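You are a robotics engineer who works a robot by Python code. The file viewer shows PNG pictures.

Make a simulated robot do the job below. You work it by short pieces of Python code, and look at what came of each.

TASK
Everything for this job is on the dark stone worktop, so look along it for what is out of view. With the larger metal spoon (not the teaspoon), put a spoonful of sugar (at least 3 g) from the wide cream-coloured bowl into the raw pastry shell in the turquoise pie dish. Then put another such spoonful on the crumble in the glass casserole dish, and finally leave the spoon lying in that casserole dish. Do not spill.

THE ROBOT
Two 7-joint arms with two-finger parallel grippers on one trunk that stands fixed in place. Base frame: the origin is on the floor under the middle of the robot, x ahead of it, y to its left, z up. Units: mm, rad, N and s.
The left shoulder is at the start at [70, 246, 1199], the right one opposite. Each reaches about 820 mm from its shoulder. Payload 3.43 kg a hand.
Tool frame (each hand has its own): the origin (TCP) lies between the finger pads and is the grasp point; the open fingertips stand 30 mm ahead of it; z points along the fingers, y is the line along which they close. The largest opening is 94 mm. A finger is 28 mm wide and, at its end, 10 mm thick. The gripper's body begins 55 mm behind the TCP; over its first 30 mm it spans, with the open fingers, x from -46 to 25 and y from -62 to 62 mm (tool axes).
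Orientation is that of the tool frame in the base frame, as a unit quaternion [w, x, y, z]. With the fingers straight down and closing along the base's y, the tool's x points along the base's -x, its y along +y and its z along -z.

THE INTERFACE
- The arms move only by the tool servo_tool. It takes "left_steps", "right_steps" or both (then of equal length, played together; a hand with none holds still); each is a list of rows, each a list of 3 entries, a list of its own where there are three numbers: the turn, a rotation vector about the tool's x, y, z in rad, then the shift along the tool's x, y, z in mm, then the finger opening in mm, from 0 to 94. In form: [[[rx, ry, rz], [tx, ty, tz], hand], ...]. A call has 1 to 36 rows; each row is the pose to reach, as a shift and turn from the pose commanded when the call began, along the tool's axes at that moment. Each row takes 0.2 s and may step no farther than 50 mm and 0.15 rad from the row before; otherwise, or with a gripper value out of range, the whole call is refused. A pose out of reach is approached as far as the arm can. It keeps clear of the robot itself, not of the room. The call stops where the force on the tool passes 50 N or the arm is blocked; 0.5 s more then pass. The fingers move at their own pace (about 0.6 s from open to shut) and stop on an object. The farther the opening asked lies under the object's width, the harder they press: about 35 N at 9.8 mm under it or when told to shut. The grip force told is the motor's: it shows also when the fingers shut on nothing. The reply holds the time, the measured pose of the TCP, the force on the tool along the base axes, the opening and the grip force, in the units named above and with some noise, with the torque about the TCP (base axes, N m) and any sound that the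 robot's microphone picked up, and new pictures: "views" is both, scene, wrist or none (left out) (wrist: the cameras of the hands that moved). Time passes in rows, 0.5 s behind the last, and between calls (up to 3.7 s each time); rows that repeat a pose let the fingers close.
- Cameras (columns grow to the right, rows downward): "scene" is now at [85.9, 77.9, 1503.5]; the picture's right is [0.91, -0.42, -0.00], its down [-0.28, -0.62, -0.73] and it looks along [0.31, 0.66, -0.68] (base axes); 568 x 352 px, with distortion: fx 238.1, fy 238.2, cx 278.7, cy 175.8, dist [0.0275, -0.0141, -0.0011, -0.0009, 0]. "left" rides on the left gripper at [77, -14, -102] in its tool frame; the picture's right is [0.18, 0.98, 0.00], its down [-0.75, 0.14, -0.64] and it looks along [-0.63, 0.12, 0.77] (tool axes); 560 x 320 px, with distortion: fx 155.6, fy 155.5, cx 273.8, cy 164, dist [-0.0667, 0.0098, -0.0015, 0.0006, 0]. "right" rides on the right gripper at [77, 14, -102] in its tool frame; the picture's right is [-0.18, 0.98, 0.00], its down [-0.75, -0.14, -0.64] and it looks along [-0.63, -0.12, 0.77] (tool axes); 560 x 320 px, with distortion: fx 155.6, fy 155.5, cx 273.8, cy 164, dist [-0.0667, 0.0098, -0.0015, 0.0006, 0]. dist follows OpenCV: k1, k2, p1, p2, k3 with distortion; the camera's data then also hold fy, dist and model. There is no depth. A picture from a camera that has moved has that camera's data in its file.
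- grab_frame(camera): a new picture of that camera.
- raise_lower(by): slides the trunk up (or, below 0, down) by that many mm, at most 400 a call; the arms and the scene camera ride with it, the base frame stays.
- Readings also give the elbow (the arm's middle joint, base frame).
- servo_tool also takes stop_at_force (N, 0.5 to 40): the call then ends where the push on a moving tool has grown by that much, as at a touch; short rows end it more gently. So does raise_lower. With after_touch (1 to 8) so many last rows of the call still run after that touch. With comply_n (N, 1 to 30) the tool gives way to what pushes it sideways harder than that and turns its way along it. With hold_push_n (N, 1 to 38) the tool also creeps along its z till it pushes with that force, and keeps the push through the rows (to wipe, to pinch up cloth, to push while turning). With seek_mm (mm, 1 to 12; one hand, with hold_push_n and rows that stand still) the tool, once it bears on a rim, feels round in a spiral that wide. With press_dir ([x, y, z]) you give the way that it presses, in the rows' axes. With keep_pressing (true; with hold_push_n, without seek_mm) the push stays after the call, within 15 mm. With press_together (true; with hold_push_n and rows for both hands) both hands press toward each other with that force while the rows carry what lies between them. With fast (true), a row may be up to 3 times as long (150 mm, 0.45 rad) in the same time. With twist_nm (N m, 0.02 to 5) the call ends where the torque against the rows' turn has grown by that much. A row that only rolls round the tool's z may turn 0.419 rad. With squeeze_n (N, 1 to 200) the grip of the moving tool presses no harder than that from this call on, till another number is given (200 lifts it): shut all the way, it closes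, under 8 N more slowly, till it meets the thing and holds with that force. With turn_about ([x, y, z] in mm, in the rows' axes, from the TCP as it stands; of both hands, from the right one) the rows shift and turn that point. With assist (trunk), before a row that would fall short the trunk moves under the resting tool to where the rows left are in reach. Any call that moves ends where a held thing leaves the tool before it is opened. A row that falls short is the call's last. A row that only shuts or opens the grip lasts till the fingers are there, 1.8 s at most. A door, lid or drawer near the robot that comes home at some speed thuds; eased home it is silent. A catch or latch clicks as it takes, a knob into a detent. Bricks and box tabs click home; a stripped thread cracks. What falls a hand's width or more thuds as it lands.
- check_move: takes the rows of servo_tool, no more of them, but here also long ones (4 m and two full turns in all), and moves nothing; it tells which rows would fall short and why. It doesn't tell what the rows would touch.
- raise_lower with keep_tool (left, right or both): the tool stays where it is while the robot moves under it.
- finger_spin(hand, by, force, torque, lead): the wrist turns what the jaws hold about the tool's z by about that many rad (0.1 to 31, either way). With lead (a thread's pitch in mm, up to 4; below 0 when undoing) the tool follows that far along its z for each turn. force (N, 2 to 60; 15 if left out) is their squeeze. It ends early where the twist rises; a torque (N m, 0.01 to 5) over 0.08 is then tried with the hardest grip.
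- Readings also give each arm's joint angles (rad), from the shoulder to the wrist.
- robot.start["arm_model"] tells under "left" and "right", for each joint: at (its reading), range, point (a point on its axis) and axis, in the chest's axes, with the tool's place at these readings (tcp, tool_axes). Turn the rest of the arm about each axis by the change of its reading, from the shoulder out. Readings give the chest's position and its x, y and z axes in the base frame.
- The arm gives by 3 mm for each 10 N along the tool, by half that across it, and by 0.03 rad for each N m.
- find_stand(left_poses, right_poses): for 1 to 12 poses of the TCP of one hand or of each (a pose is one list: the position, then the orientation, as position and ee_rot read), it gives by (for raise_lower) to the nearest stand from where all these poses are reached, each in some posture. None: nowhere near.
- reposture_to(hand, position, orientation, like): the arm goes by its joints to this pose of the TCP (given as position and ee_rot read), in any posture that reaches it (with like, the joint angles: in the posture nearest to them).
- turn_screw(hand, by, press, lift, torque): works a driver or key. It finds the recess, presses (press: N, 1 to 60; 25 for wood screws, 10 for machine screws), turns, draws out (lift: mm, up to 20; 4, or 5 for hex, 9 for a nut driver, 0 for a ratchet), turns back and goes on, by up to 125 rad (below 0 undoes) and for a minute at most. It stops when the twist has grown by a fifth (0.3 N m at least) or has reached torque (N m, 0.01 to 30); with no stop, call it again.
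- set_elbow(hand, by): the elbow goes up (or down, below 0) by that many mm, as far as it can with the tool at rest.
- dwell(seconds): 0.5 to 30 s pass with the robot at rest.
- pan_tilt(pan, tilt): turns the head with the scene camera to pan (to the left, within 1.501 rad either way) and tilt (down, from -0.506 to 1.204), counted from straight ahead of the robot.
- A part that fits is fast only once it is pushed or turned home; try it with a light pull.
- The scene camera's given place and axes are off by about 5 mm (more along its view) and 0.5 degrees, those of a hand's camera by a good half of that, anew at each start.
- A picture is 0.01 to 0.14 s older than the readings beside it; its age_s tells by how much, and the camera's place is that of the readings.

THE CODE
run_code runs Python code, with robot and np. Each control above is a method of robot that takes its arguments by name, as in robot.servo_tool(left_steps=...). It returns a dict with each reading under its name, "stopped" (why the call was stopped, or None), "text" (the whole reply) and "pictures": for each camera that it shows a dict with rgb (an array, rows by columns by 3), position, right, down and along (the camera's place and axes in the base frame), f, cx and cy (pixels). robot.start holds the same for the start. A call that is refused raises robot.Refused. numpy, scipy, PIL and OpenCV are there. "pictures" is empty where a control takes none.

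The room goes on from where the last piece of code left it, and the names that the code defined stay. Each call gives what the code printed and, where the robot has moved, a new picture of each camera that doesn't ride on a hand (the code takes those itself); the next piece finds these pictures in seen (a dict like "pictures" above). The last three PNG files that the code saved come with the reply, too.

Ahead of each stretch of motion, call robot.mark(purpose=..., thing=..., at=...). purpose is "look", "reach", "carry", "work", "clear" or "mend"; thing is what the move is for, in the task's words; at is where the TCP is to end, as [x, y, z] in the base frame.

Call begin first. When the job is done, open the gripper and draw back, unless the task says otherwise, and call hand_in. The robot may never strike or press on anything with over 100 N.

Request:
begin()

```text
The code runs in /workdir/runs/start0.
time_s: 0.0
left_position: [368.7, 441.8, 1186.2]
left_ee_rot: [0.0, 0.0, 1.0, -0.001]
left_wrist_force: [0.0, 0.8, 0.8]
left_ft_torque: [0.01, 0.02, -0.03]
left_gripper_width: 93.9
left_finger_force: 0.0
left_joint angles: [2.913, -0.232, -0.773, 1.962, 0.754, -1.414, -0.476]
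left_elbow: [155.4, 200.4, 1470.9]
right_position: [448.4, 64.3, 1127.6]
right_ee_rot: [0.0, 0.0, 1.0, 0.0]
right_wrist_force: [0.0, 0.0, 0.9]
right_ft_torque: [0.03, 0.0, 0.04]
right_gripper_width: 93.9
right_finger_force: 0.0
right_joint angles: [2.077, 0.108, 1.344, 1.473, 1.539, 1.773, -2.412]
right_elbow: [328.7, -249.5, 1336.5]
trunk travel left (down, up): [-779.0, 61.0]
chest position: [-0.6, 1.1, 1199.8]
chest axes: [[1.0, 0.0004, -0.0001], [-0.0004, 1.0, -0.0001], [0.0001, 0.0001, 1.0]]
head pan, tilt: [1.14, 0.749]
at 0 s; pictures: scene
```

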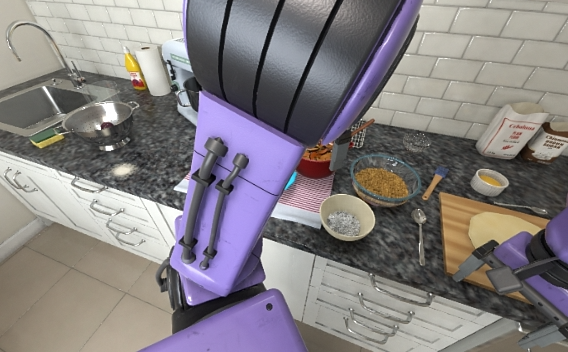

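```python
from PIL import Image
import cv2, json
def save(p,name,s=2):
    im=Image.fromarray(np.asarray(p['rgb']).astype(np.uint8)); im=im.resize((im.width*s,im.height*s),Image.LANCZOS); im.save(name)
print(robot.start.keys())
for k,v in robot.start.items():
    if k not in('pictures',): print(k,v)
P0={}
for c in ['scene','left','right']:
    r=robot.grab_frame(camera=c)
    p=r['pictures'][c]; P0[c]=p
    print({k:v for k,v in p.items() if k!='rgb'})
    save(p,c+'.png',3)
```

```text
dict_keys(['stopped', 'text', 'time_s', 'left_position', 'left_ee_rot', 'left_wrist_force', 'left_ft_torque', 'left_gripper_width', 'left_finger_force', 'left_joint angles', 'left_elbow', 'right_position', 'right_ee_rot', 'right_wrist_force', 'right_ft_torque', 'right_gripper_width', 'right_finger_force', 'right_joint angles', 'right_elbow', 'trunk travel left (down, up)', 'chest position', 'chest axes', 'head pan, tilt', 'pictures', 'arm_model'])
stopped None
text time_s: 0.0
left_position: [368.7, 441.8, 1186.2]
left_ee_rot: [0.0, 0.0, 1.0, -0.001]
left_wrist_force: [0.0, 0.8, 0.8]
left_ft_torque: [0.01, 0.02, -0.03]
left_gripper_width: 93.9
left_finger_force: 0.0
left_joint angles: [2.913, -0.232, -0.773, 1.962, 0.754, -1.414, -0.476]
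left_elbow: [155.4, 200.4, 1470.9]
right_position: [448.4, 64.3, 1127.6]
right_ee_rot: [0.0, 0.0, 1.0, 0.0]
right_wrist_force: [0.0, 0.0, 0.9]
right_ft_torque: [0.03, 0.0, 0.04]
right_gripper_width: 93.9
right_finger_force: 0.0
right_joint angles: [2.077, 0.108, 1.344, 1.473, 1.539, 1.773, -2.412]
right_elbow: [328.7, -249.5, 1336.5]
trunk travel left (down, up): [-779.0, 61.0]
chest position: [-0.6, 1.1, 1199.8]
chest axes: [[1.0, 0.0004, -0.0001], [-0.0004, 1.0, -0.0001], [0.0001, 0.0001, 1.0]]
head pan, tilt: [1.14, 0.749]
time_s 0.0
left_position [368.7, 441.8, 1186.2]
left_ee_rot [0.0, 0.0, 1.0, -0.001]
left_wrist_force [0.0, 0.8, 0.8]
left_ft_torque [0.01, 0.02, -0.03]
left_gripper_width 93.9
left_finger_force 0.0
left_joint angles [2.913, -0.232, -0.773, 1.962, 0.754, -1.414, -0.476]
left_elbow [155.4, 200.4, 1470.9]
right_position [448.4, 64.3, 1127.6]
right_ee_rot [0.0, 0.0, 1.0, 0.0]
right_wrist_force [0.0, 0.0, 0.9]
right_ft_torque [0.03, 0.0, 0.04]
right_gripper_width 93.9
right_finger_force 0.0
right_joint angles [2.077, 0.108, 1.344, 1.473, 1.539, 1.773, -2.412]
right_elbow [328.7, -249.5, 1336.5]
trunk travel left (down, up) [-779.0, 61.0]
chest position [-0.6, 1.1, 1199.8]
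chest axes [[1.0, 0.0004, -0.0001], [-0.0004, 1.0, -0.0001], [0.0001, 0.0001, 1.0]]
head pan, tilt [1.14, 0.749]
arm_model {'left': {'at': [2.91261, -0.23265, -0.77405, 1.9621, 0.75416, -1.41337, -0.47647], 'range': [[-1.15192, 2.96706], [-0.40143, 2.56563], [-2.56563, 2.56563], [0.03491, 2.51327], [-2.86234, 2.86234], [-2.86234, 2.86234], [-3.00197, 3.00197]], 'point': [[69.8, 176.9, 0.1], [69.8, 246.1, 0.1], [89.0, 226.1, 82.4], [155.5, 199.5, 274.3], [233.4, 277.6, 261.0], [368.3, 440.6, 177.7], [368.4, 440.7, 122.7]], 'axis': [[0.0, -1.0, -0.0001], [-0.9739, 0.0, 0.227], [-0.2208, 0.2307, -0.9476], [-0.6433, 0.6958, 0.3193], [-0.5934, -0.7167, 0.3663], [0.3961, -0.7703, 0.4998], [-0.0011, -0.001, 1.0]], 'slides': [False, False, False, False, False, False, False], 'tcp': [368.5, 440.8, -12.3], 'tool_axes': [[-1.0, 0.0007, -0.0011], [0.0007, 1.0, 0.001], [0.0011, 0.001, -1.0]]}, 'right': {'at': [2.07677, 0.10891, 1.34338, 1.47341, 1.53973, 1.77325, -2.41222], 'range': [[-1.15192, 2.96706], [-0.40143, 2.56563], [-2.56563, 2.56563], [0.03491, 2.51327], [-2.86234, 2.86234], [-2.86234, 2.86234], [-3.00197, 3.00197]], 'point': [[69.8, -177.2, 0.1], [69.8, -246.4, 0.0], [145.4, -255.9, 41.9], [327.6, -249.2, 135.3], [383.2, -153.1, 139.4], [448.1, 63.7, 117.1], [448.2, 63.8, 62.1]], 'axis': [[0.0, -1.0, -0.0001], [0.4848, 0.0001, -0.8746], [0.8694, -0.1087, 0.482], [-0.4509, 0.2241, 0.864], [0.2855, 0.9533, -0.0982], [-0.577, 0.6459, -0.4999], [0.0006, 0.001, -1.0]], 'slides': [False, False, False, False, False, False, False], 'tcp': [448.2, 63.9, -72.9], 'tool_axes': [[-1.0, -0.0005, -0.0006], [-0.0005, 1.0, 0.001], [0.0006, 0.001, -1.0]]}}
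{'position': array([  85.9,   77.9, 1503.5]), 'right': array([ 9.083e-01, -4.183e-01, -1.000e-04]), 'down': array([-0.285 , -0.6188, -0.732 ]), 'along': array([ 0.3061,  0.6649, -0.6813]), 'f': 238.1, 'cx': 278.7, 'cy': 175.8, 'fy': 238.2, 'dist': array([ 0.0275, -0.0141, -0.0011, -0.0009,  0.    ]), 'model': 'radial', 'age_s': 0.017}
{'position': array([ 292.5,  427. , 1287.6]), 'right': array([-1.835e-01,  9.831e-01,  9.000e-04]), 'down': array([0.7524, 0.1398, 0.6437]), 'along': array([ 0.6327,  0.1189, -0.7653]), 'f': 155.6, 'cx': 273.8, 'cy': 164.0, 'fy': 155.5, 'dist': array([-0.0667,  0.0098, -0.0015,  0.0006,  0.    ]), 'model': 'radial', 'age_s': 0.04}
{'position': array([ 370.5,   77.6, 1228.3]), 'right': array([1.831e-01, 9.831e-01, 8.000e-04]), 'down': array([ 0.7539, -0.1409,  0.6418]), 'along': array([ 0.631 , -0.1168, -0.767 ]), 'f': 155.6, 'cx': 273.8, 'cy': 164.0, 'fy': 155.5, 'dist': array([-0.0667,  0.0098, -0.0015,  0.0006,  0.    ]), 'model': 'radial', 'age_s': 0.016}
at 0 s; pictures: scene.png, left.png, right.png
```

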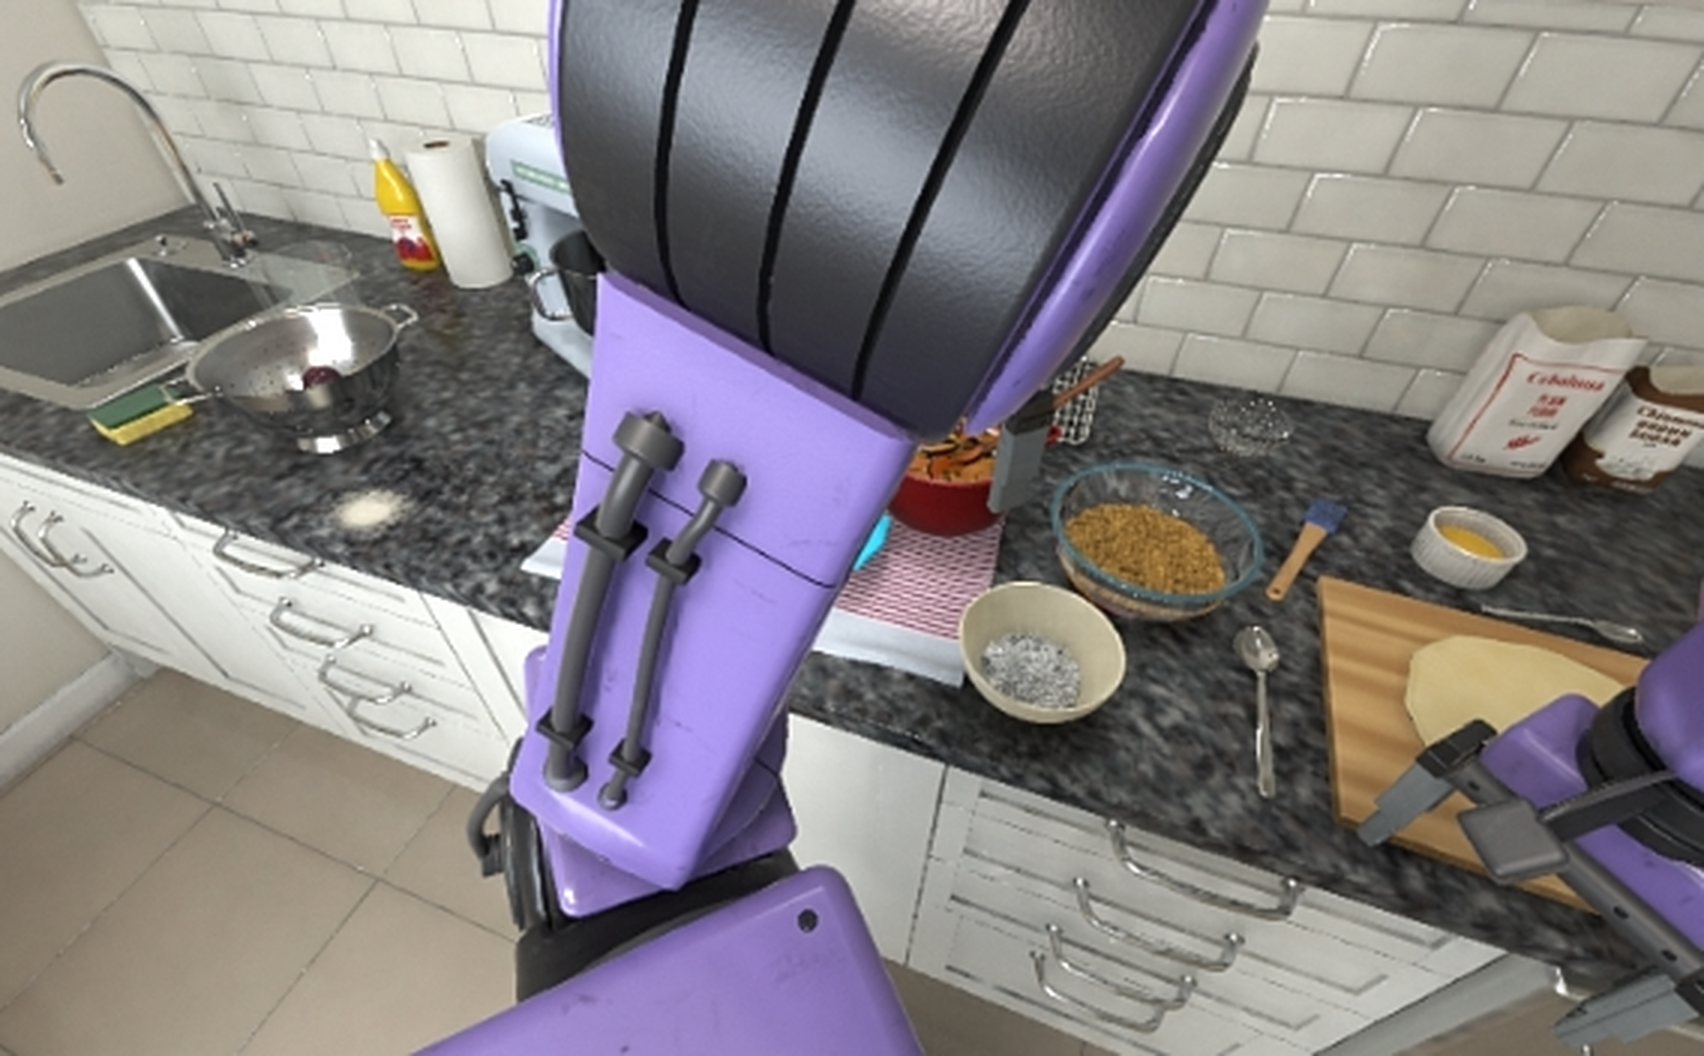

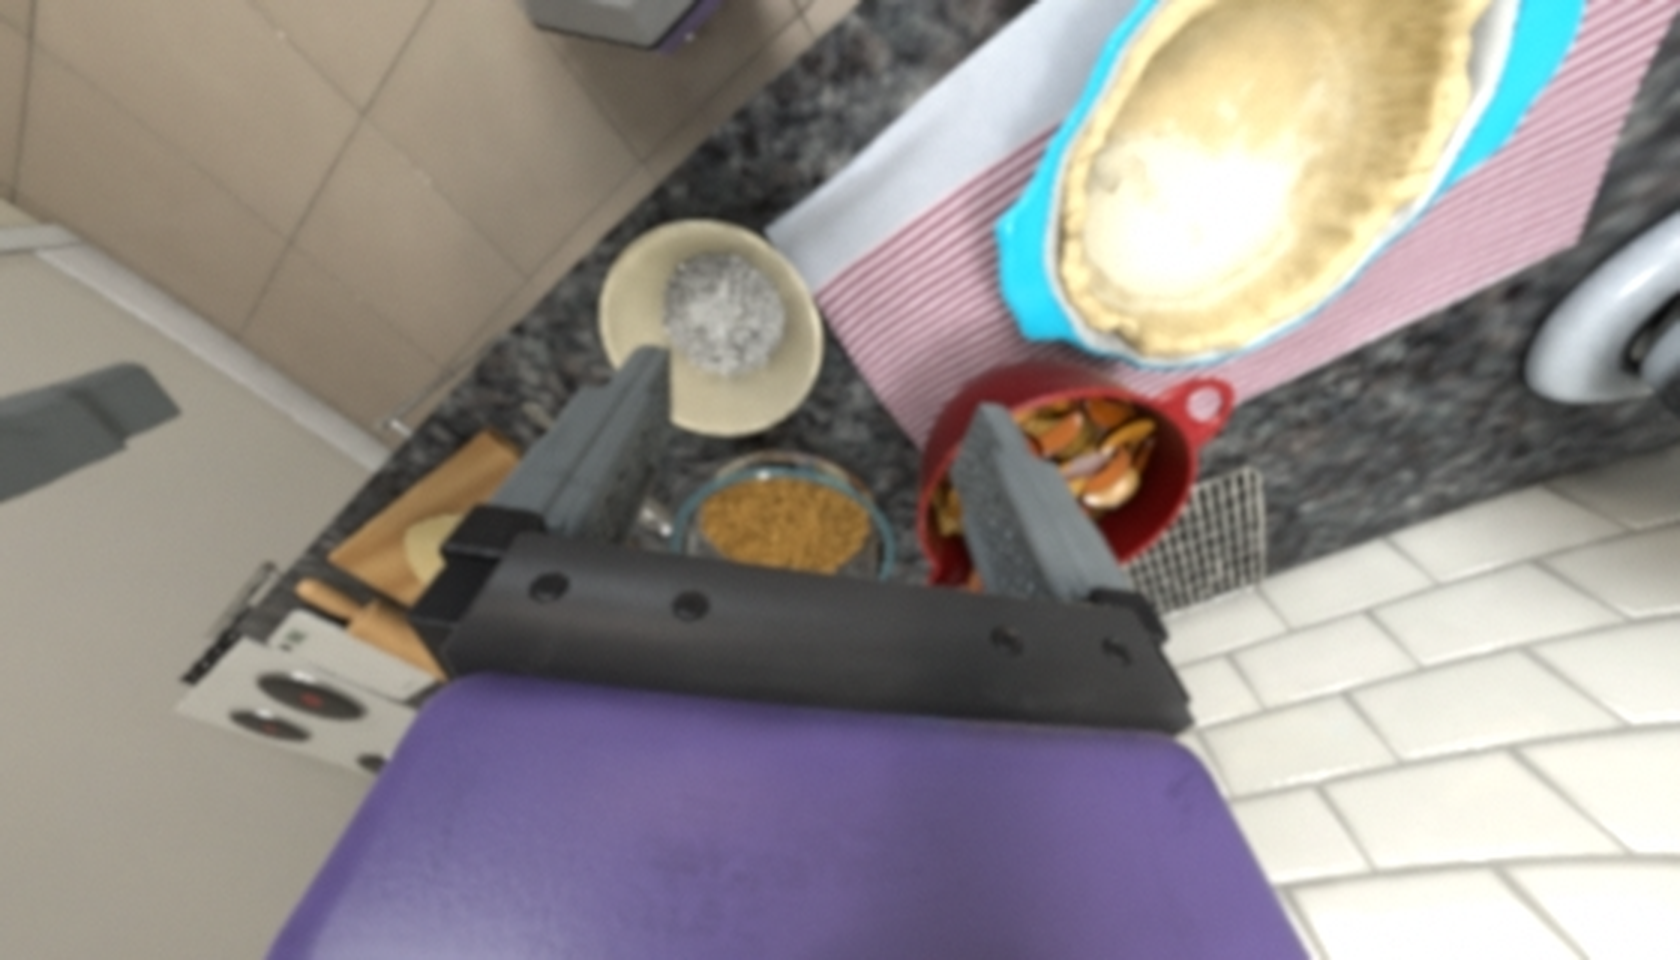

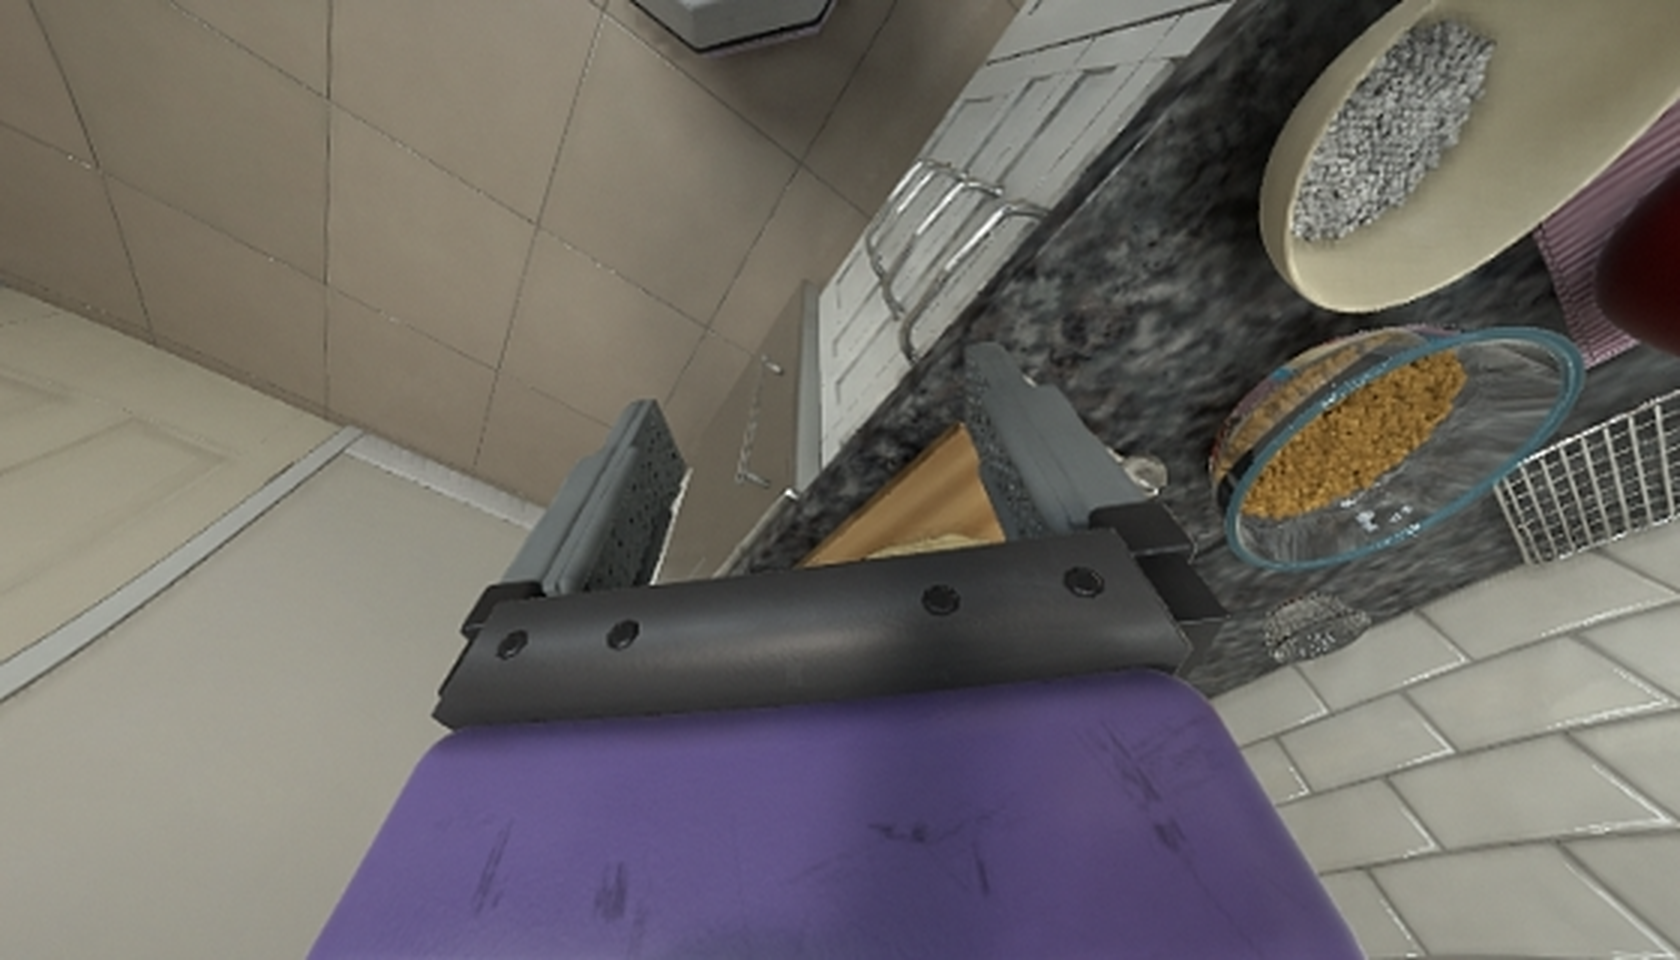

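```python
from scipy.spatial.transform import Rotation as Rot
from scipy.optimize import least_squares
def K(p): return np.array([[p['f'],0,p['cx']],[0,p.get('fy',p['f']),p['cy']],[0,0,1.]])
def Rc(p): return np.array([p['right'],p['down'],p['along']]).T
def ray(p,u,v):
    x=cv2.undistortPointsIter(np.array([[[u,v]]],float),K(p),np.array(p['dist'],float),None,None,(3,100,1e-9))[0,0]
    d=Rc(p)@np.array([x[0],x[1],1.]); return d/np.linalg.norm(d)
def onz(p,u,v,z):
    d=ray(p,u,v); o=np.array(p['position']); return o+d*(z-o[2])/d[2]
def proj(p,X):
    X=np.atleast_2d(np.array(X,float)); c=(X-np.array(p['position']))@Rc(p)
    return cv2.projectPoints(c,np.zeros(3),np.zeros(3),K(p),np.array(p['dist'],float))[0][:,0]
def tri(obs):
    A=np.zeros((3,3));b=np.zeros(3)
    for p,u,v in obs:
        d=ray(p,u,v);M=np.eye(3)-np.outer(d,d);A+=M;b+=M@np.array(p['position'])
    X=np.linalg.solve(A,b)
    return X,[np.round(proj(p,X)[0]-[u,v],1) for p,u,v in obs]
def crop(p,box,name,s=8,grid=10):
    from PIL import ImageDraw
    im=Image.fromarray(np.asarray(p['rgb']).astype(np.uint8)).crop(box); im=im.resize((im.width*s,im.height*s),Image.BICUBIC)
    d=ImageDraw.Draw(im)
    if grid:
        for x in range((box[0]//grid+1)*grid,box[2],grid):
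            X=(x-box[0]+.5)*s; d.line([X,0,X,8],fill='yellow'); d.text((X+2,8),str(x),fill='yellow')
        for y in range((box[1]//grid+1)*grid,box[3],grid):
            Y=(y-box[1]+.5)*s; d.line([0,Y,8,Y],fill='yellow'); d.text((10,Y-5),str(y),fill='yellow')
    im.save(name); return im
def avg(cam,n=6):
    ps=[robot.grab_frame(camera=cam)['pictures'][cam] for i in range(n)]
    p=dict(ps[-1]); p['rgb']=np.mean([np.asarray(q['rgb'],float) for q in ps],0).round().astype(np.uint8); return p
S0=avg('scene');L0=avg('left');R0=avg('right')
robot.mark(purpose='look',thing='worktop and spoons',at=[448.4,64.3,1127.6])
r=robot.pan_tilt(pan=0.35,tilt=0.75)
print(r['text'])
S1=avg('scene'); save(S1,'s1.png',3)
```

```text
time_s: 1.5
left_position: [368.9, 441.7, 1186.2]
left_ee_rot: [0.0, 0.0, 1.0, -0.001]
left_wrist_force: [0.2, 0.6, -0.3]
left_ft_torque: [0.0, -0.03, 0.01]
left_gripper_width: 93.9
left_finger_force: 0.0
left_joint angles: [2.913, -0.232, -0.773, 1.962, 0.754, -1.414, -0.476]
left_elbow: [155.4, 200.4, 1470.9]
right_position: [448.4, 64.2, 1127.6]
right_ee_rot: [0.0, 0.0, 1.0, 0.0]
right_wrist_force: [-1.3, 0.0, 0.0]
right_ft_torque: [-0.02, -0.03, -0.03]
right_gripper_width: 93.9
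right_finger_force: 0.1
right_joint angles: [2.077, 0.108, 1.344, 1.473, 1.539, 1.773, -2.412]
right_elbow: [328.7, -249.5, 1336.5]
trunk travel left (down, up): [-779.0, 61.0]
chest position: [-0.6, 1.1, 1199.8]
chest axes: [[1.0, 0.0, -0.0001], [0.0, 1.0, -0.0001], [0.0001, 0.0001, 1.0]]
head pan, tilt: [0.351, 0.749]
at 2 s; pictures: scene, s1.png
```

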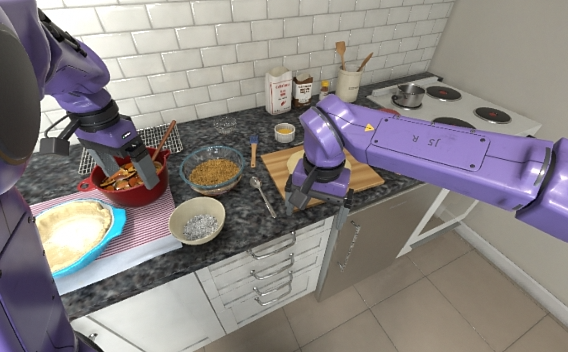

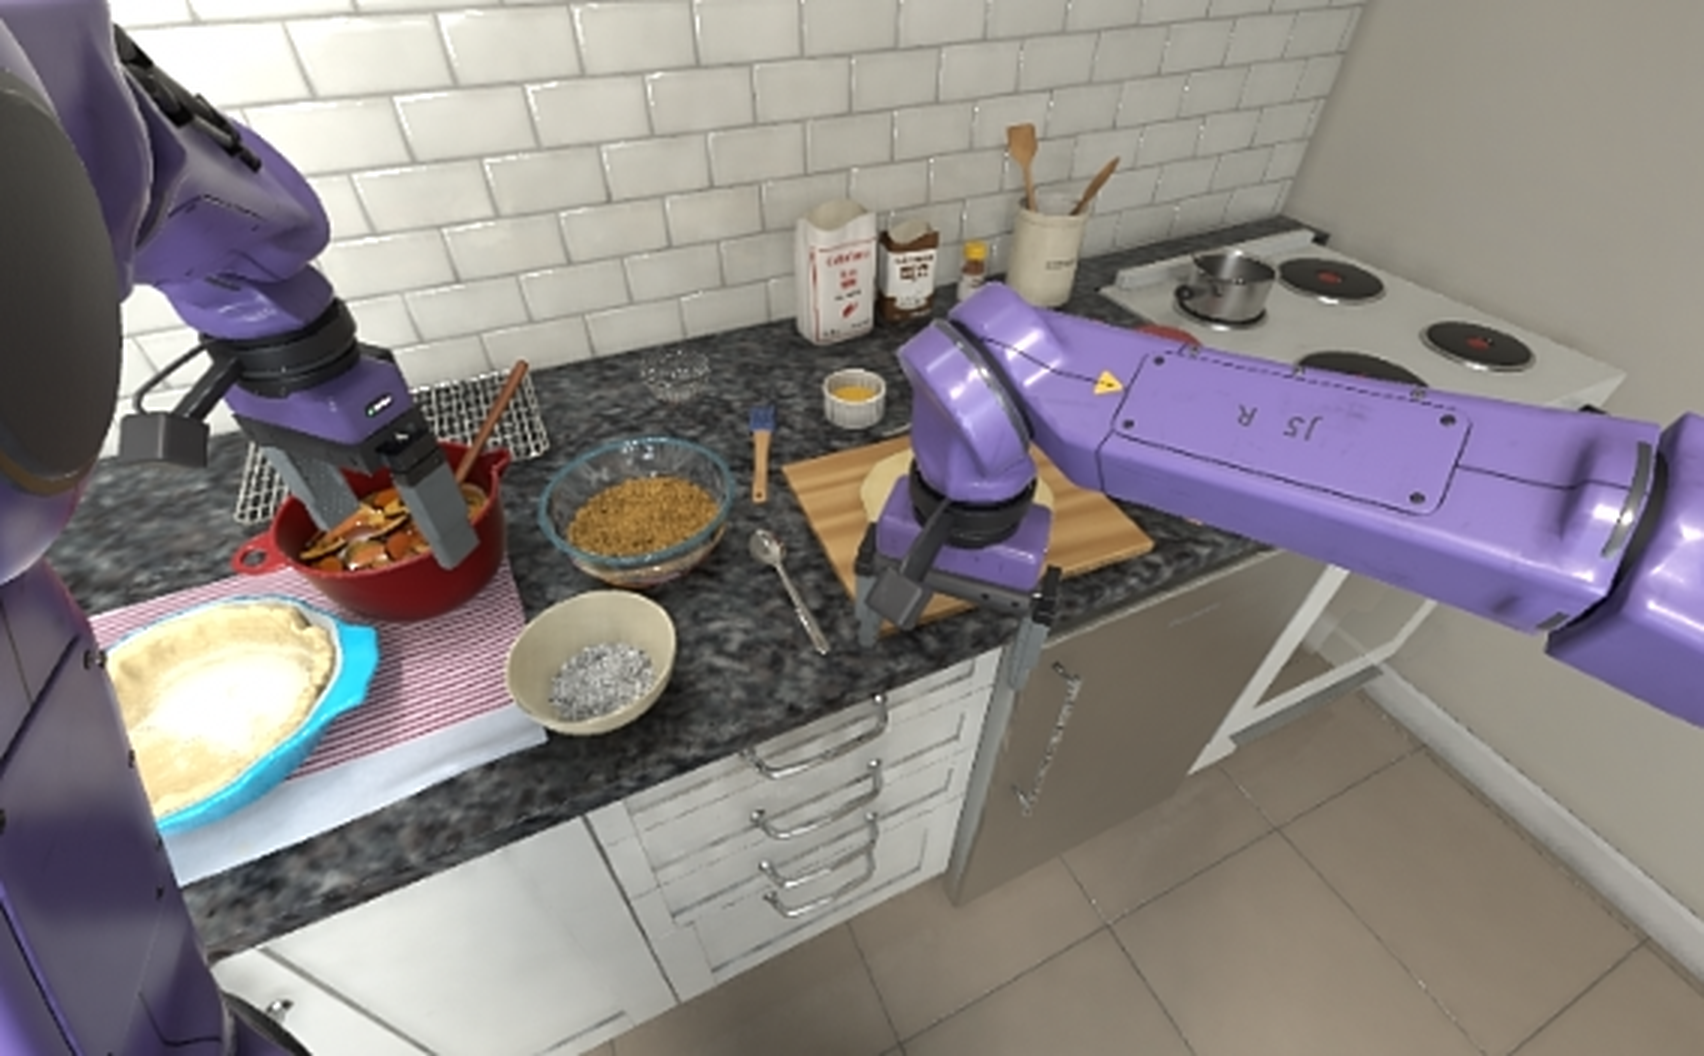

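```python
print({k:v for k,v in S1.items() if k!='rgb'})
crop(S0,(310,140,450,280),'a.png',8)
crop(S1,(160,130,300,260),'b.png',8)
crop(L0,(150,50,320,200),'c.png',7)
```

```text
{'position': array([ 130.5,   29.6, 1503.5]), 'right': array([ 3.439e-01, -9.390e-01,  1.000e-04]), 'down': array([-0.6397, -0.2344, -0.732 ]), 'along': array([ 0.6874,  0.2517, -0.6813]), 'f': 238.1, 'cx': 278.7, 'cy': 175.8, 'fy': 238.2, 'dist': array([ 0.0275, -0.0141, -0.0011, -0.0009,  0.    ]), 'model': 'radial', 'age_s': 0.044}
at 2 s; pictures: a.png, b.png, c.png
```

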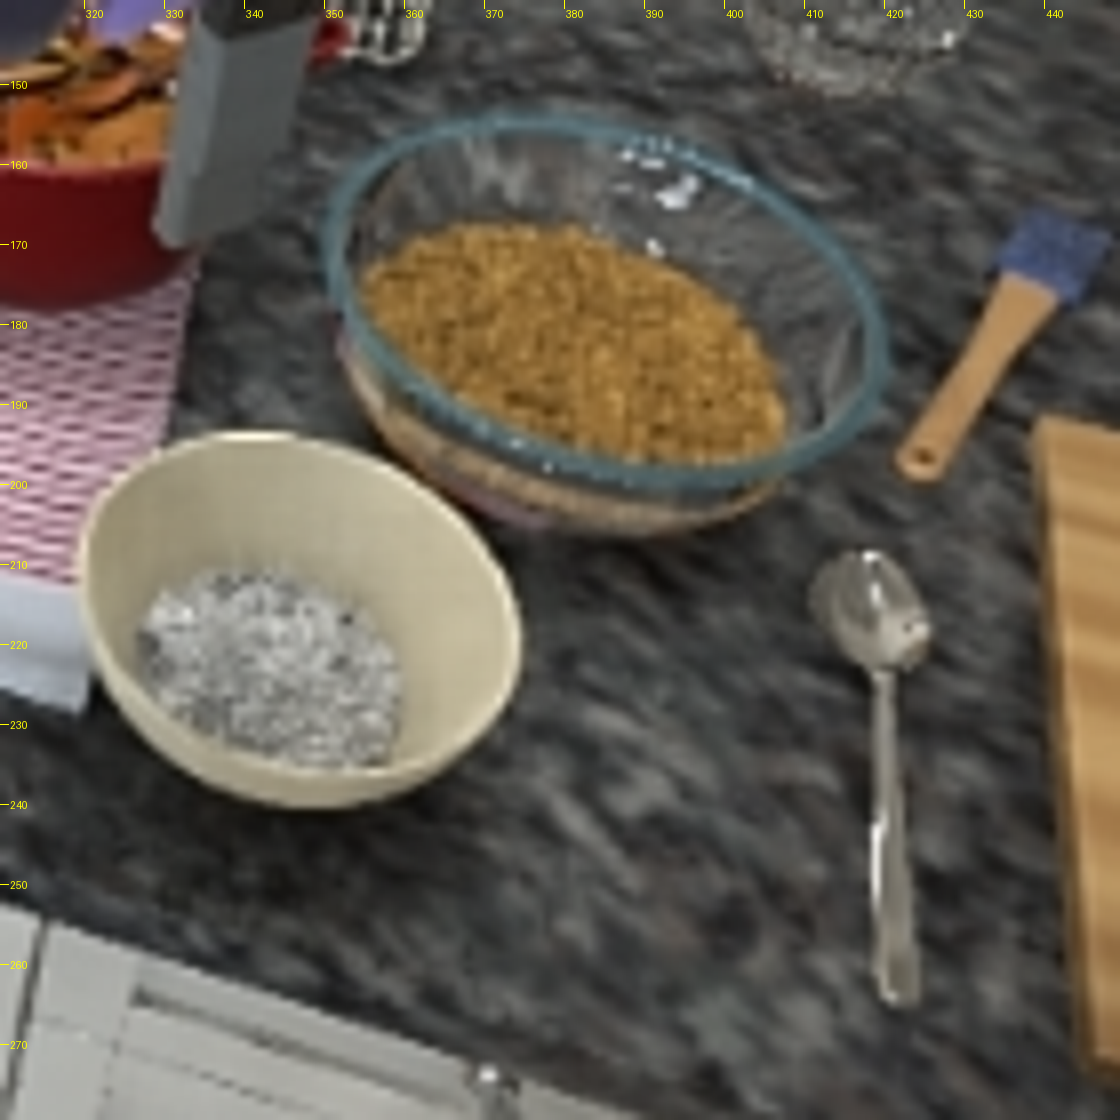

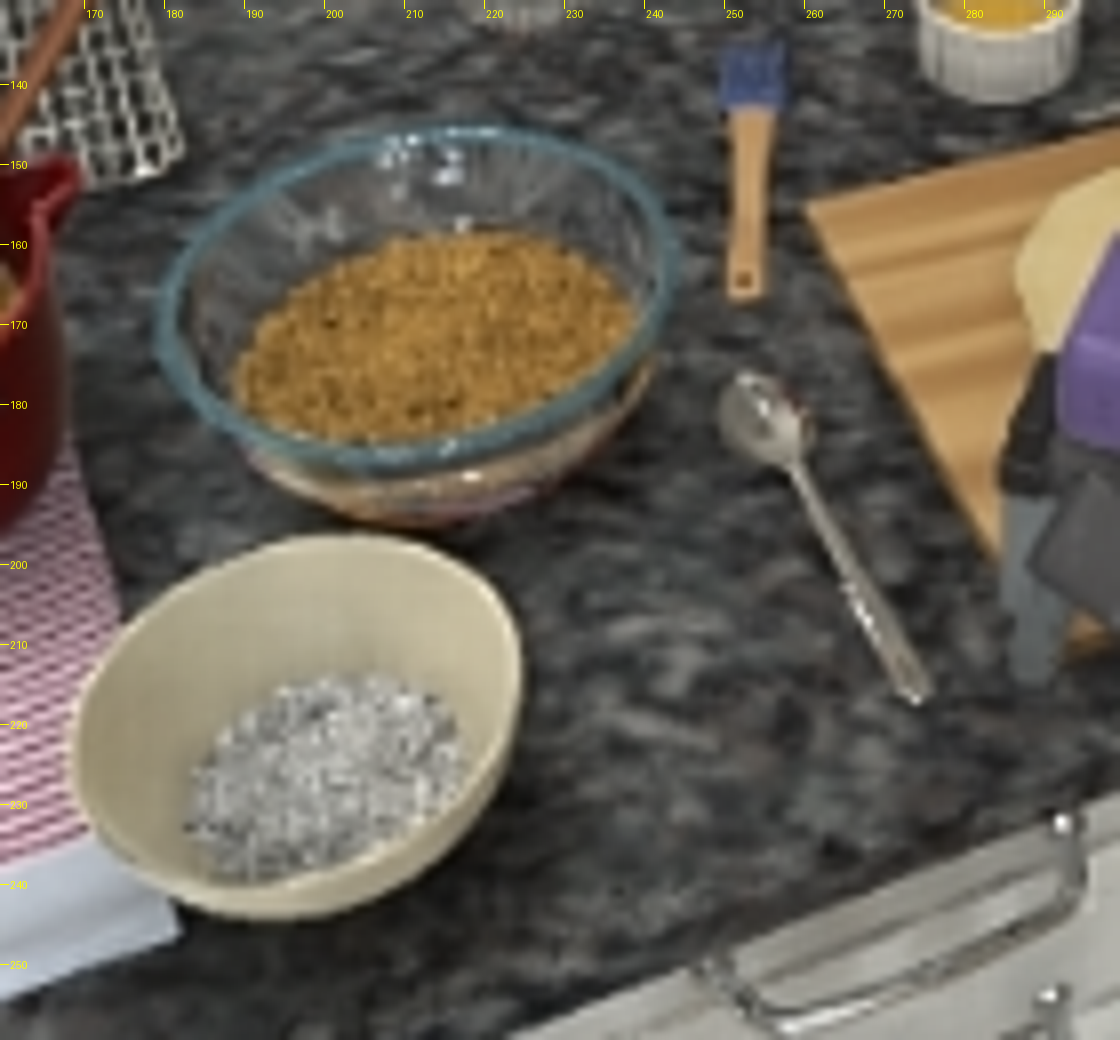

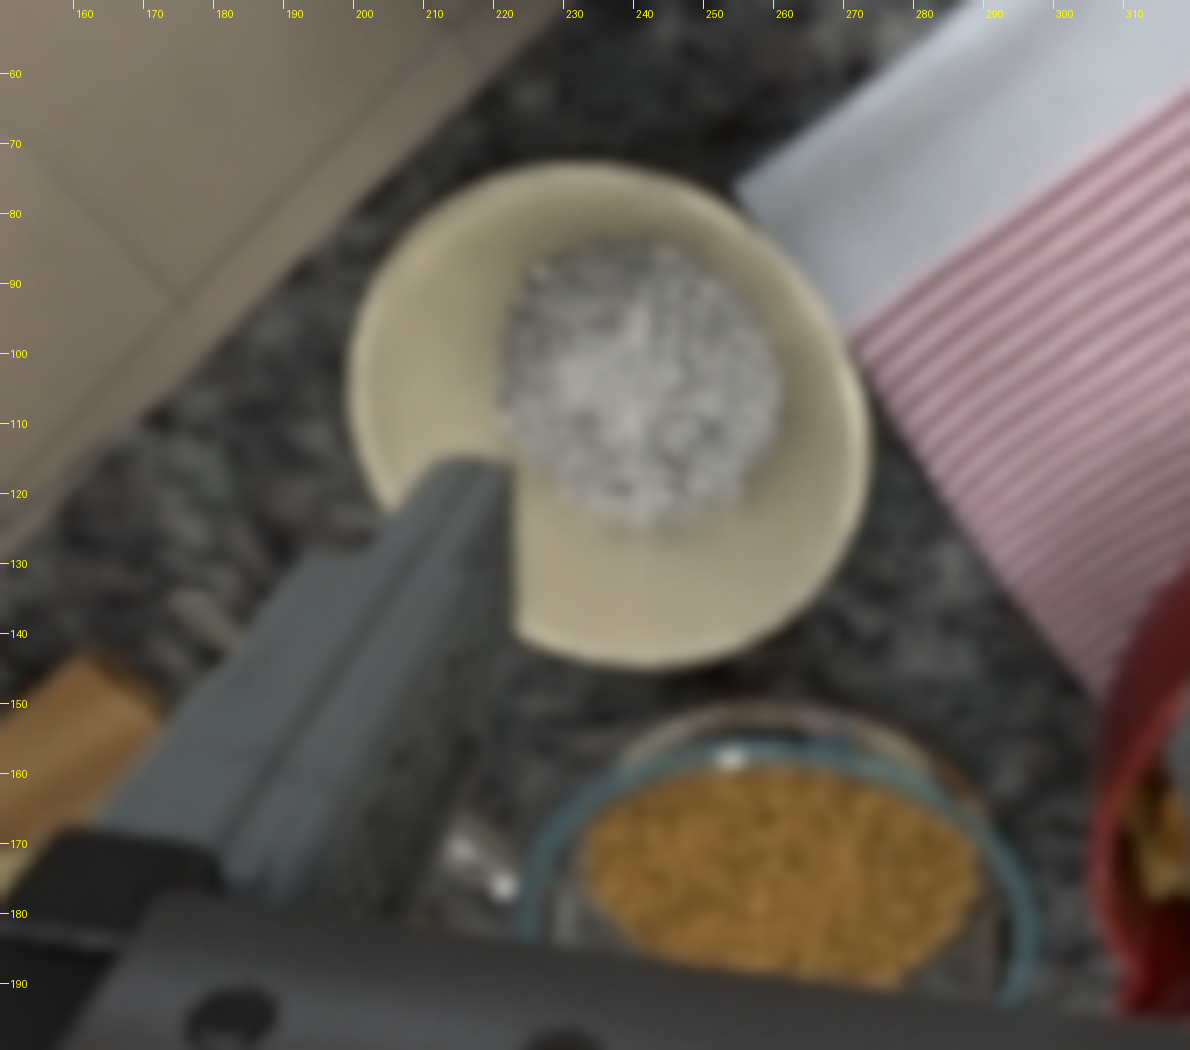

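```python
def cc(box,s): return lambda X,Y:(box[0]+X/s-.5,box[1]+Y/s-.5)
a=cc((310,140),8);b=cc((160,130),8);c=cc((150,50),7)
# towel corner
print('towel',tri([(S0,*a(85,712)),(S1,*b(182,935)),(L0,*c(733,186))]))
print('board corner',tri([(S0,*a(1092,1065)),(L0,*c(90,652)),(R0,962/3-.5,423/3-.5)]))
print('spoon end',tri([(S0,*a(900,1005)),(S1,*b(920,702)),(L0,*c(175,597))]))
print('spoon tip',tri([(S0,*a(862,549)),(S1,*b(742,371))]))
crop(R0,(390,0,560,200),'a.png',6)
crop(L0,(310,0,560,200),'b.png',5)
crop(S1,(20,140,190,300),'c.png',7)
```

```text
towel (array([366.61485461, 397.56537691, 913.38217985]), [array([-0.2, -0.2]), array([-0. ,  0.4]), array([-0.2,  0.4])])
board corner (array([580.96820196, 151.65579562, 913.82221903]), [array([-0.2,  0.8]), array([-0.1, -0.1]), array([0.6, 0.8])])
spoon end (array([546.8573434 , 193.97264401, 913.14881834]), [array([-0.2, -0.8]), array([0.5, 0.1]), array([ 0. , -0.5])])
spoon tip (array([695.74000451, 339.27842212, 906.58867988]), [array([ 0.3, -0.7]), array([0.1, 0.7])])
at 2 s; pictures: a.png, b.png, c.png
```

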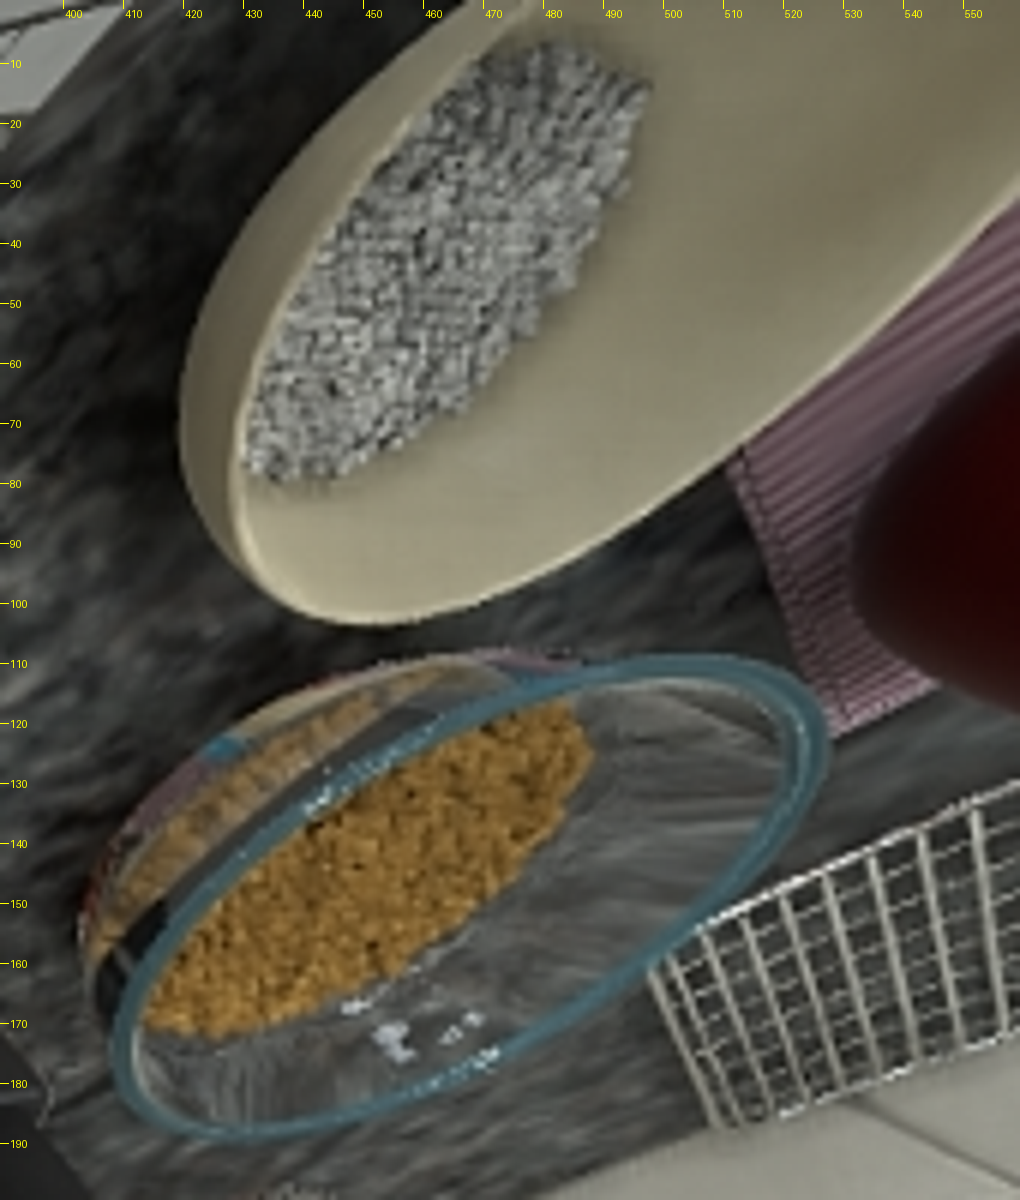

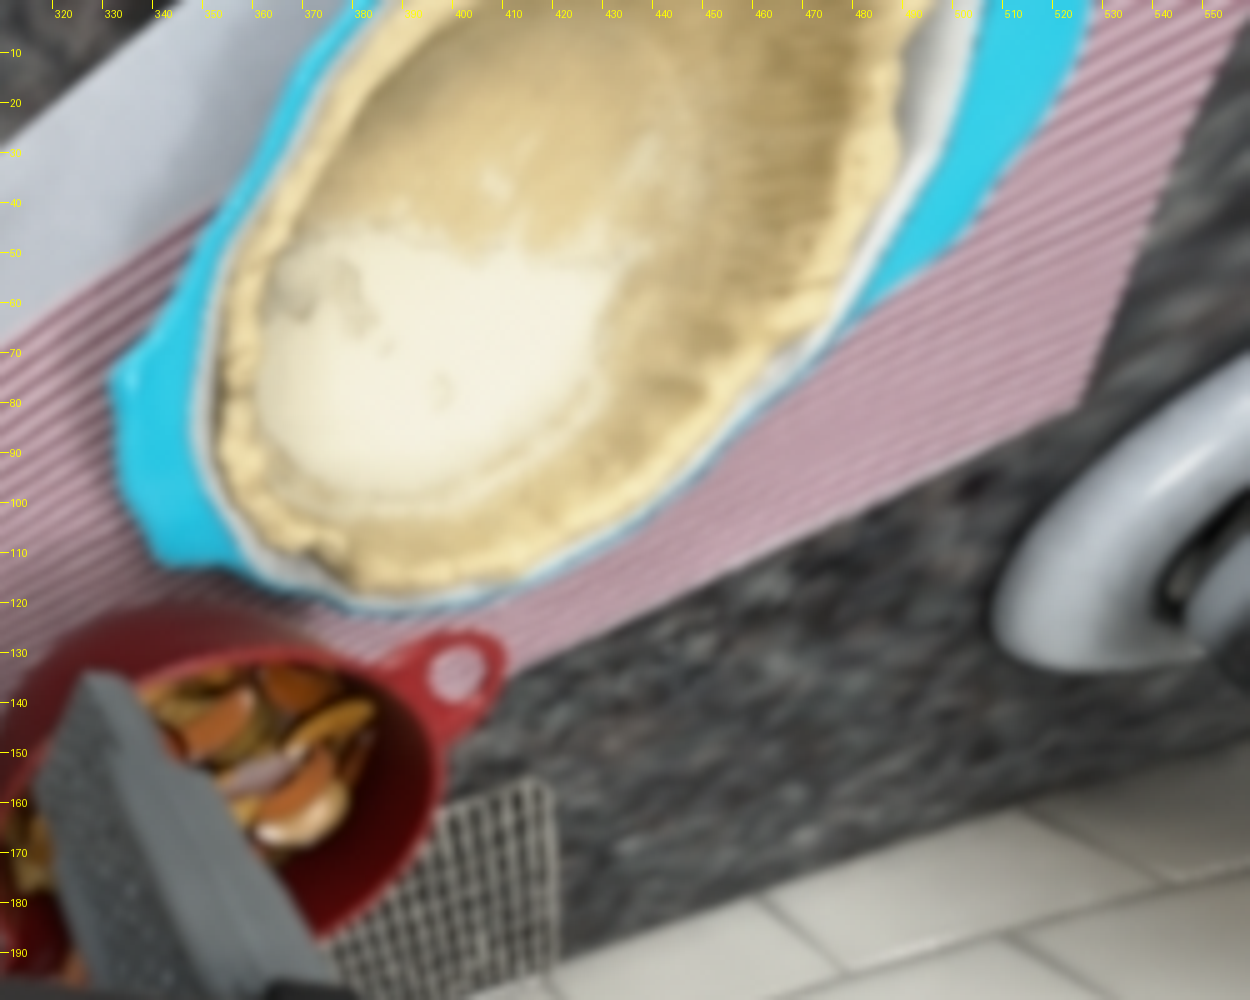

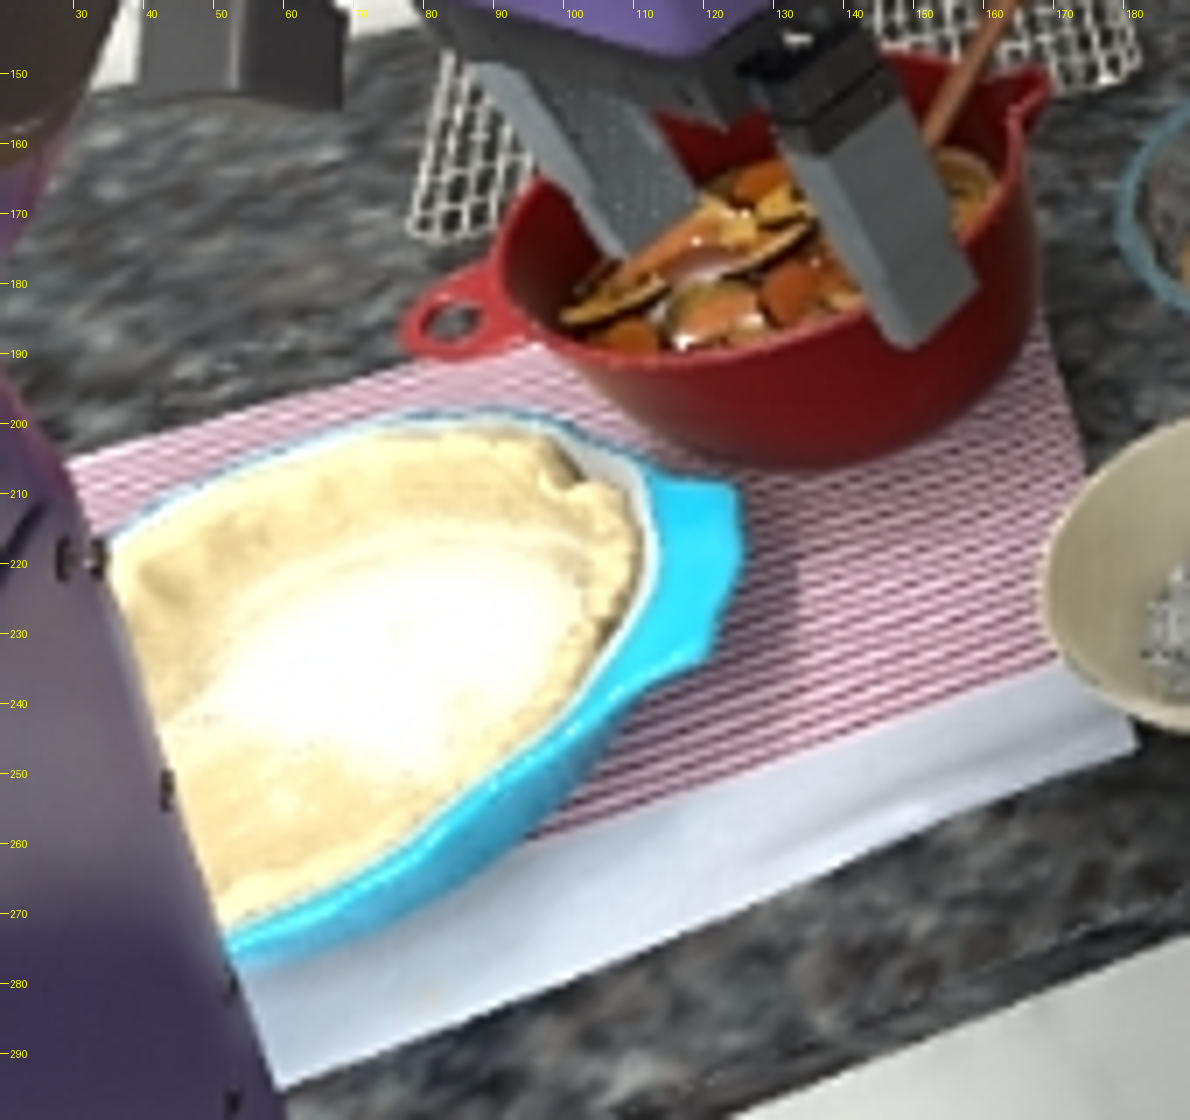

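```python
d_=cc((390,0),6); e_=cc((310,0),5); f_=cc((20,140),7)
def ell(q,n=720):
    t=np.linspace(0,2*np.pi,n,endpoint=False)
    if len(q)==4: x,y,z,r=q; r2=r; th=0
    else: x,y,z,r,r2,th=q
    u=r*np.cos(t);v=r2*np.sin(t)
    return np.c_[x+u*np.cos(th)-v*np.sin(th),y+u*np.sin(th)+v*np.cos(th),np.full(n,z)]
def fit(obs,q0):
    def res(q):
        E=ell(q);out=[]
        for p,pts in obs:
            U=proj(p,E); T=np.roll(U,-1,0)-np.roll(U,1,0); T/=np.linalg.norm(T,axis=1)[:,None]
            for pt in pts:
                dd=U-pt;i=np.argmin((dd**2).sum(1)); out.append(dd[i,0]*T[i,1]-dd[i,1]*T[i,0])
        return np.array(out)
    s=least_squares(res,q0,diff_step=1e-4); return np.round(s.x,2),np.round(np.sqrt(np.mean(s.fun**2)),2)
M=lambda f,l:[f(*x) for x in l]
bowl_obs=[(S0,M(a,[(80,570),(130,472),(255,430),(400,462),(500,555),(523,640),(480,728),(350,780),(220,750),(110,660)])),
 (S1,M(b,[(70,750),(125,620),(230,556),(350,531),(470,570),(523,670),(480,780),(370,865),(250,895),(130,860)])),
 (L0,M(c,[(348,380),(400,245),(580,160),(750,215),(855,350),(870,450),(810,595),(650,668),(530,640),(380,500)])),
 (R0,M(d_,[(228,490),(260,585),(370,626),(520,588),(730,455),(1000,205),(290,290),(400,130)]))]
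print('bowl rim',fit(bowl_obs,[400,340,980,75]))
sugar_obs=[(S0,M(a,[(140,640),(170,595),(250,570),(340,597),(400,670),(395,740)])),
 (S1,M(b,[(185,820),(215,745),(290,688),(370,675),(440,700),(465,750)])),
 (L0,M(c,[(502,380),(530,280),(620,240),(720,280),(780,390),(740,490),(650,525),(550,480)])),
 (R0,M(d_,[(260,478),(350,470),(460,405),(540,320),(620,190),(650,90),(570,45)]))]
print('sugar',fit(sugar_obs,[400,340,930,50]))
cas_obs=[(S0,M(a,[(335,250),(380,160),(530,122),(700,160),(830,250),(880,360),(820,445),(680,482),(520,445),(390,360)])),
 (S1,M(b,[(165,325),(215,225),(330,155),(470,130),(600,160),(670,260),(620,360),(500,432),(370,462),(230,420)])),
 (L0,M(c,[(527,920),(560,830),(650,770),(780,750),(900,785),(1000,860),(1028,940)])),
 (R0,M(d_,[(122,1060),(170,950),(310,805),(480,702),(690,665),(815,740),(750,875),(600,995),(420,1090),(240,1132)]))]
print('cas rim',fit(cas_obs,[600,420,990,100]),fit(cas_obs,[600,420,990,110,90,-.8]))
cr_obs=[(S0,M(a,[(362,280),(420,235),(540,225),(660,262),(750,335),(788,420)])),
 (S1,M(b,[(235,380),(280,300),(380,243),(480,230),(580,255),(635,315)])),
 (L0,M(c,[(585,860),(620,805),(640,930),(900,980),(975,890),(930,810)])),
 (R0,M(d_,[(150,1025),(230,1037),(370,985),(480,905),(565,810),(593,745)]))]
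print('crumble',fit(cr_obs,[600,420,950,90,70,-.8]))
pie_obs=[(L0,M(e_,[(385,0),(290,160),(225,255),(192,400),(215,515),(280,585),(390,612),(520,582),(650,515),(760,410),(860,300),(940,150),(980,20)])),
 (S1,M(f_,[(120,530),(250,465),(400,418),(520,412),(620,462),(658,540),(620,650),(540,745),(420,835),(300,900),(230,930)]))]
print('pie',fit(pie_obs,[250,650,960,120]),fit(pie_obs,[250,650,960,130,110,-.8]))
for n,pp in [('spoon',[(S0,a(900,1005)),(S0,a(862,549)),(S1,b(920,702)),(S1,b(742,371))]),('tea',[(S0,(1482/3,608/3)),(S0,(1643/3,638/3))])]:
    print(n,[onz(p,*u,912).round() for p,u in pp])
print('edge',[onz(S1,u/3,v/3,908).round() for u,v in [(220,945),(590,798),(990,632)]])
print('wall',[onz(S1,u/3,v/3,908).round() for u,v in [(560,365),(790,320)]])
print('red handle hole',tri([(S1,*f_(452,320)),(L0,*e_(457,672))]))
print('red spout',tri([(S1,*f_(1048,78)),(S0,1058/3,437/3),(L0,932/3,580/3)]))
print('wood spoon end',tri([(S1,523/3,363/3),(S0,1122/3,359/3)]))
```

```text
bowl rim (array([430.72, 375.6 , 973.78,  75.66]), np.float64(0.83))
sugar (array([428.74, 375.42, 928.78,  47.44]), np.float64(0.82))
cas rim (array([637.5 , 453.37, 974.43, 105.3 ]), np.float64(0.77)) (array([ 6.3770e+02,  4.5378e+02,  9.7442e+02,  1.0477e+02,  1.0639e+02,
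       -8.0000e-01]), np.float64(0.75))
crumble (array([639.82, 454.48, 931.42,  86.91,  82.34,  -1.46]), np.float64(1.12))
pie (array([271.59, 689.73, 964.89, 121.79]), np.float64(1.31)) (array([271.66, 689.96, 963.86, 124.4 , 118.15,   2.31]), np.float64(0.89))
spoon [array([546., 192., 912.]), array([687., 335., 912.]), array([547., 196., 912.]), array([694., 338., 912.])]
tea [array([928., 249., 912.]), array([1038.,  153.,  912.])]
edge [array([144., 523., 908.]), array([335., 331., 908.]), array([635.,  41., 908.])]
wall [array([938., 797., 908.]), array([1209.,  511.,  908.])]
red handle hole (array([ 385.30574202,  692.13755495, 1032.60860967]), [array([-0.1,  0. ]), array([-0.1,  0.1])])
red spout (array([ 602.02506548,  586.85522875, 1019.18579683]), [array([0.5, 1.6]), array([-0., -1.]), array([-0.,  1.])])
wood spoon end (array([ 649.08055677,  570.88697828, 1113.05527415]), [array([0. , 0.1]), array([ 0. , -0.1])])
at 2 s; pictures: none, as the robot has not moved
```

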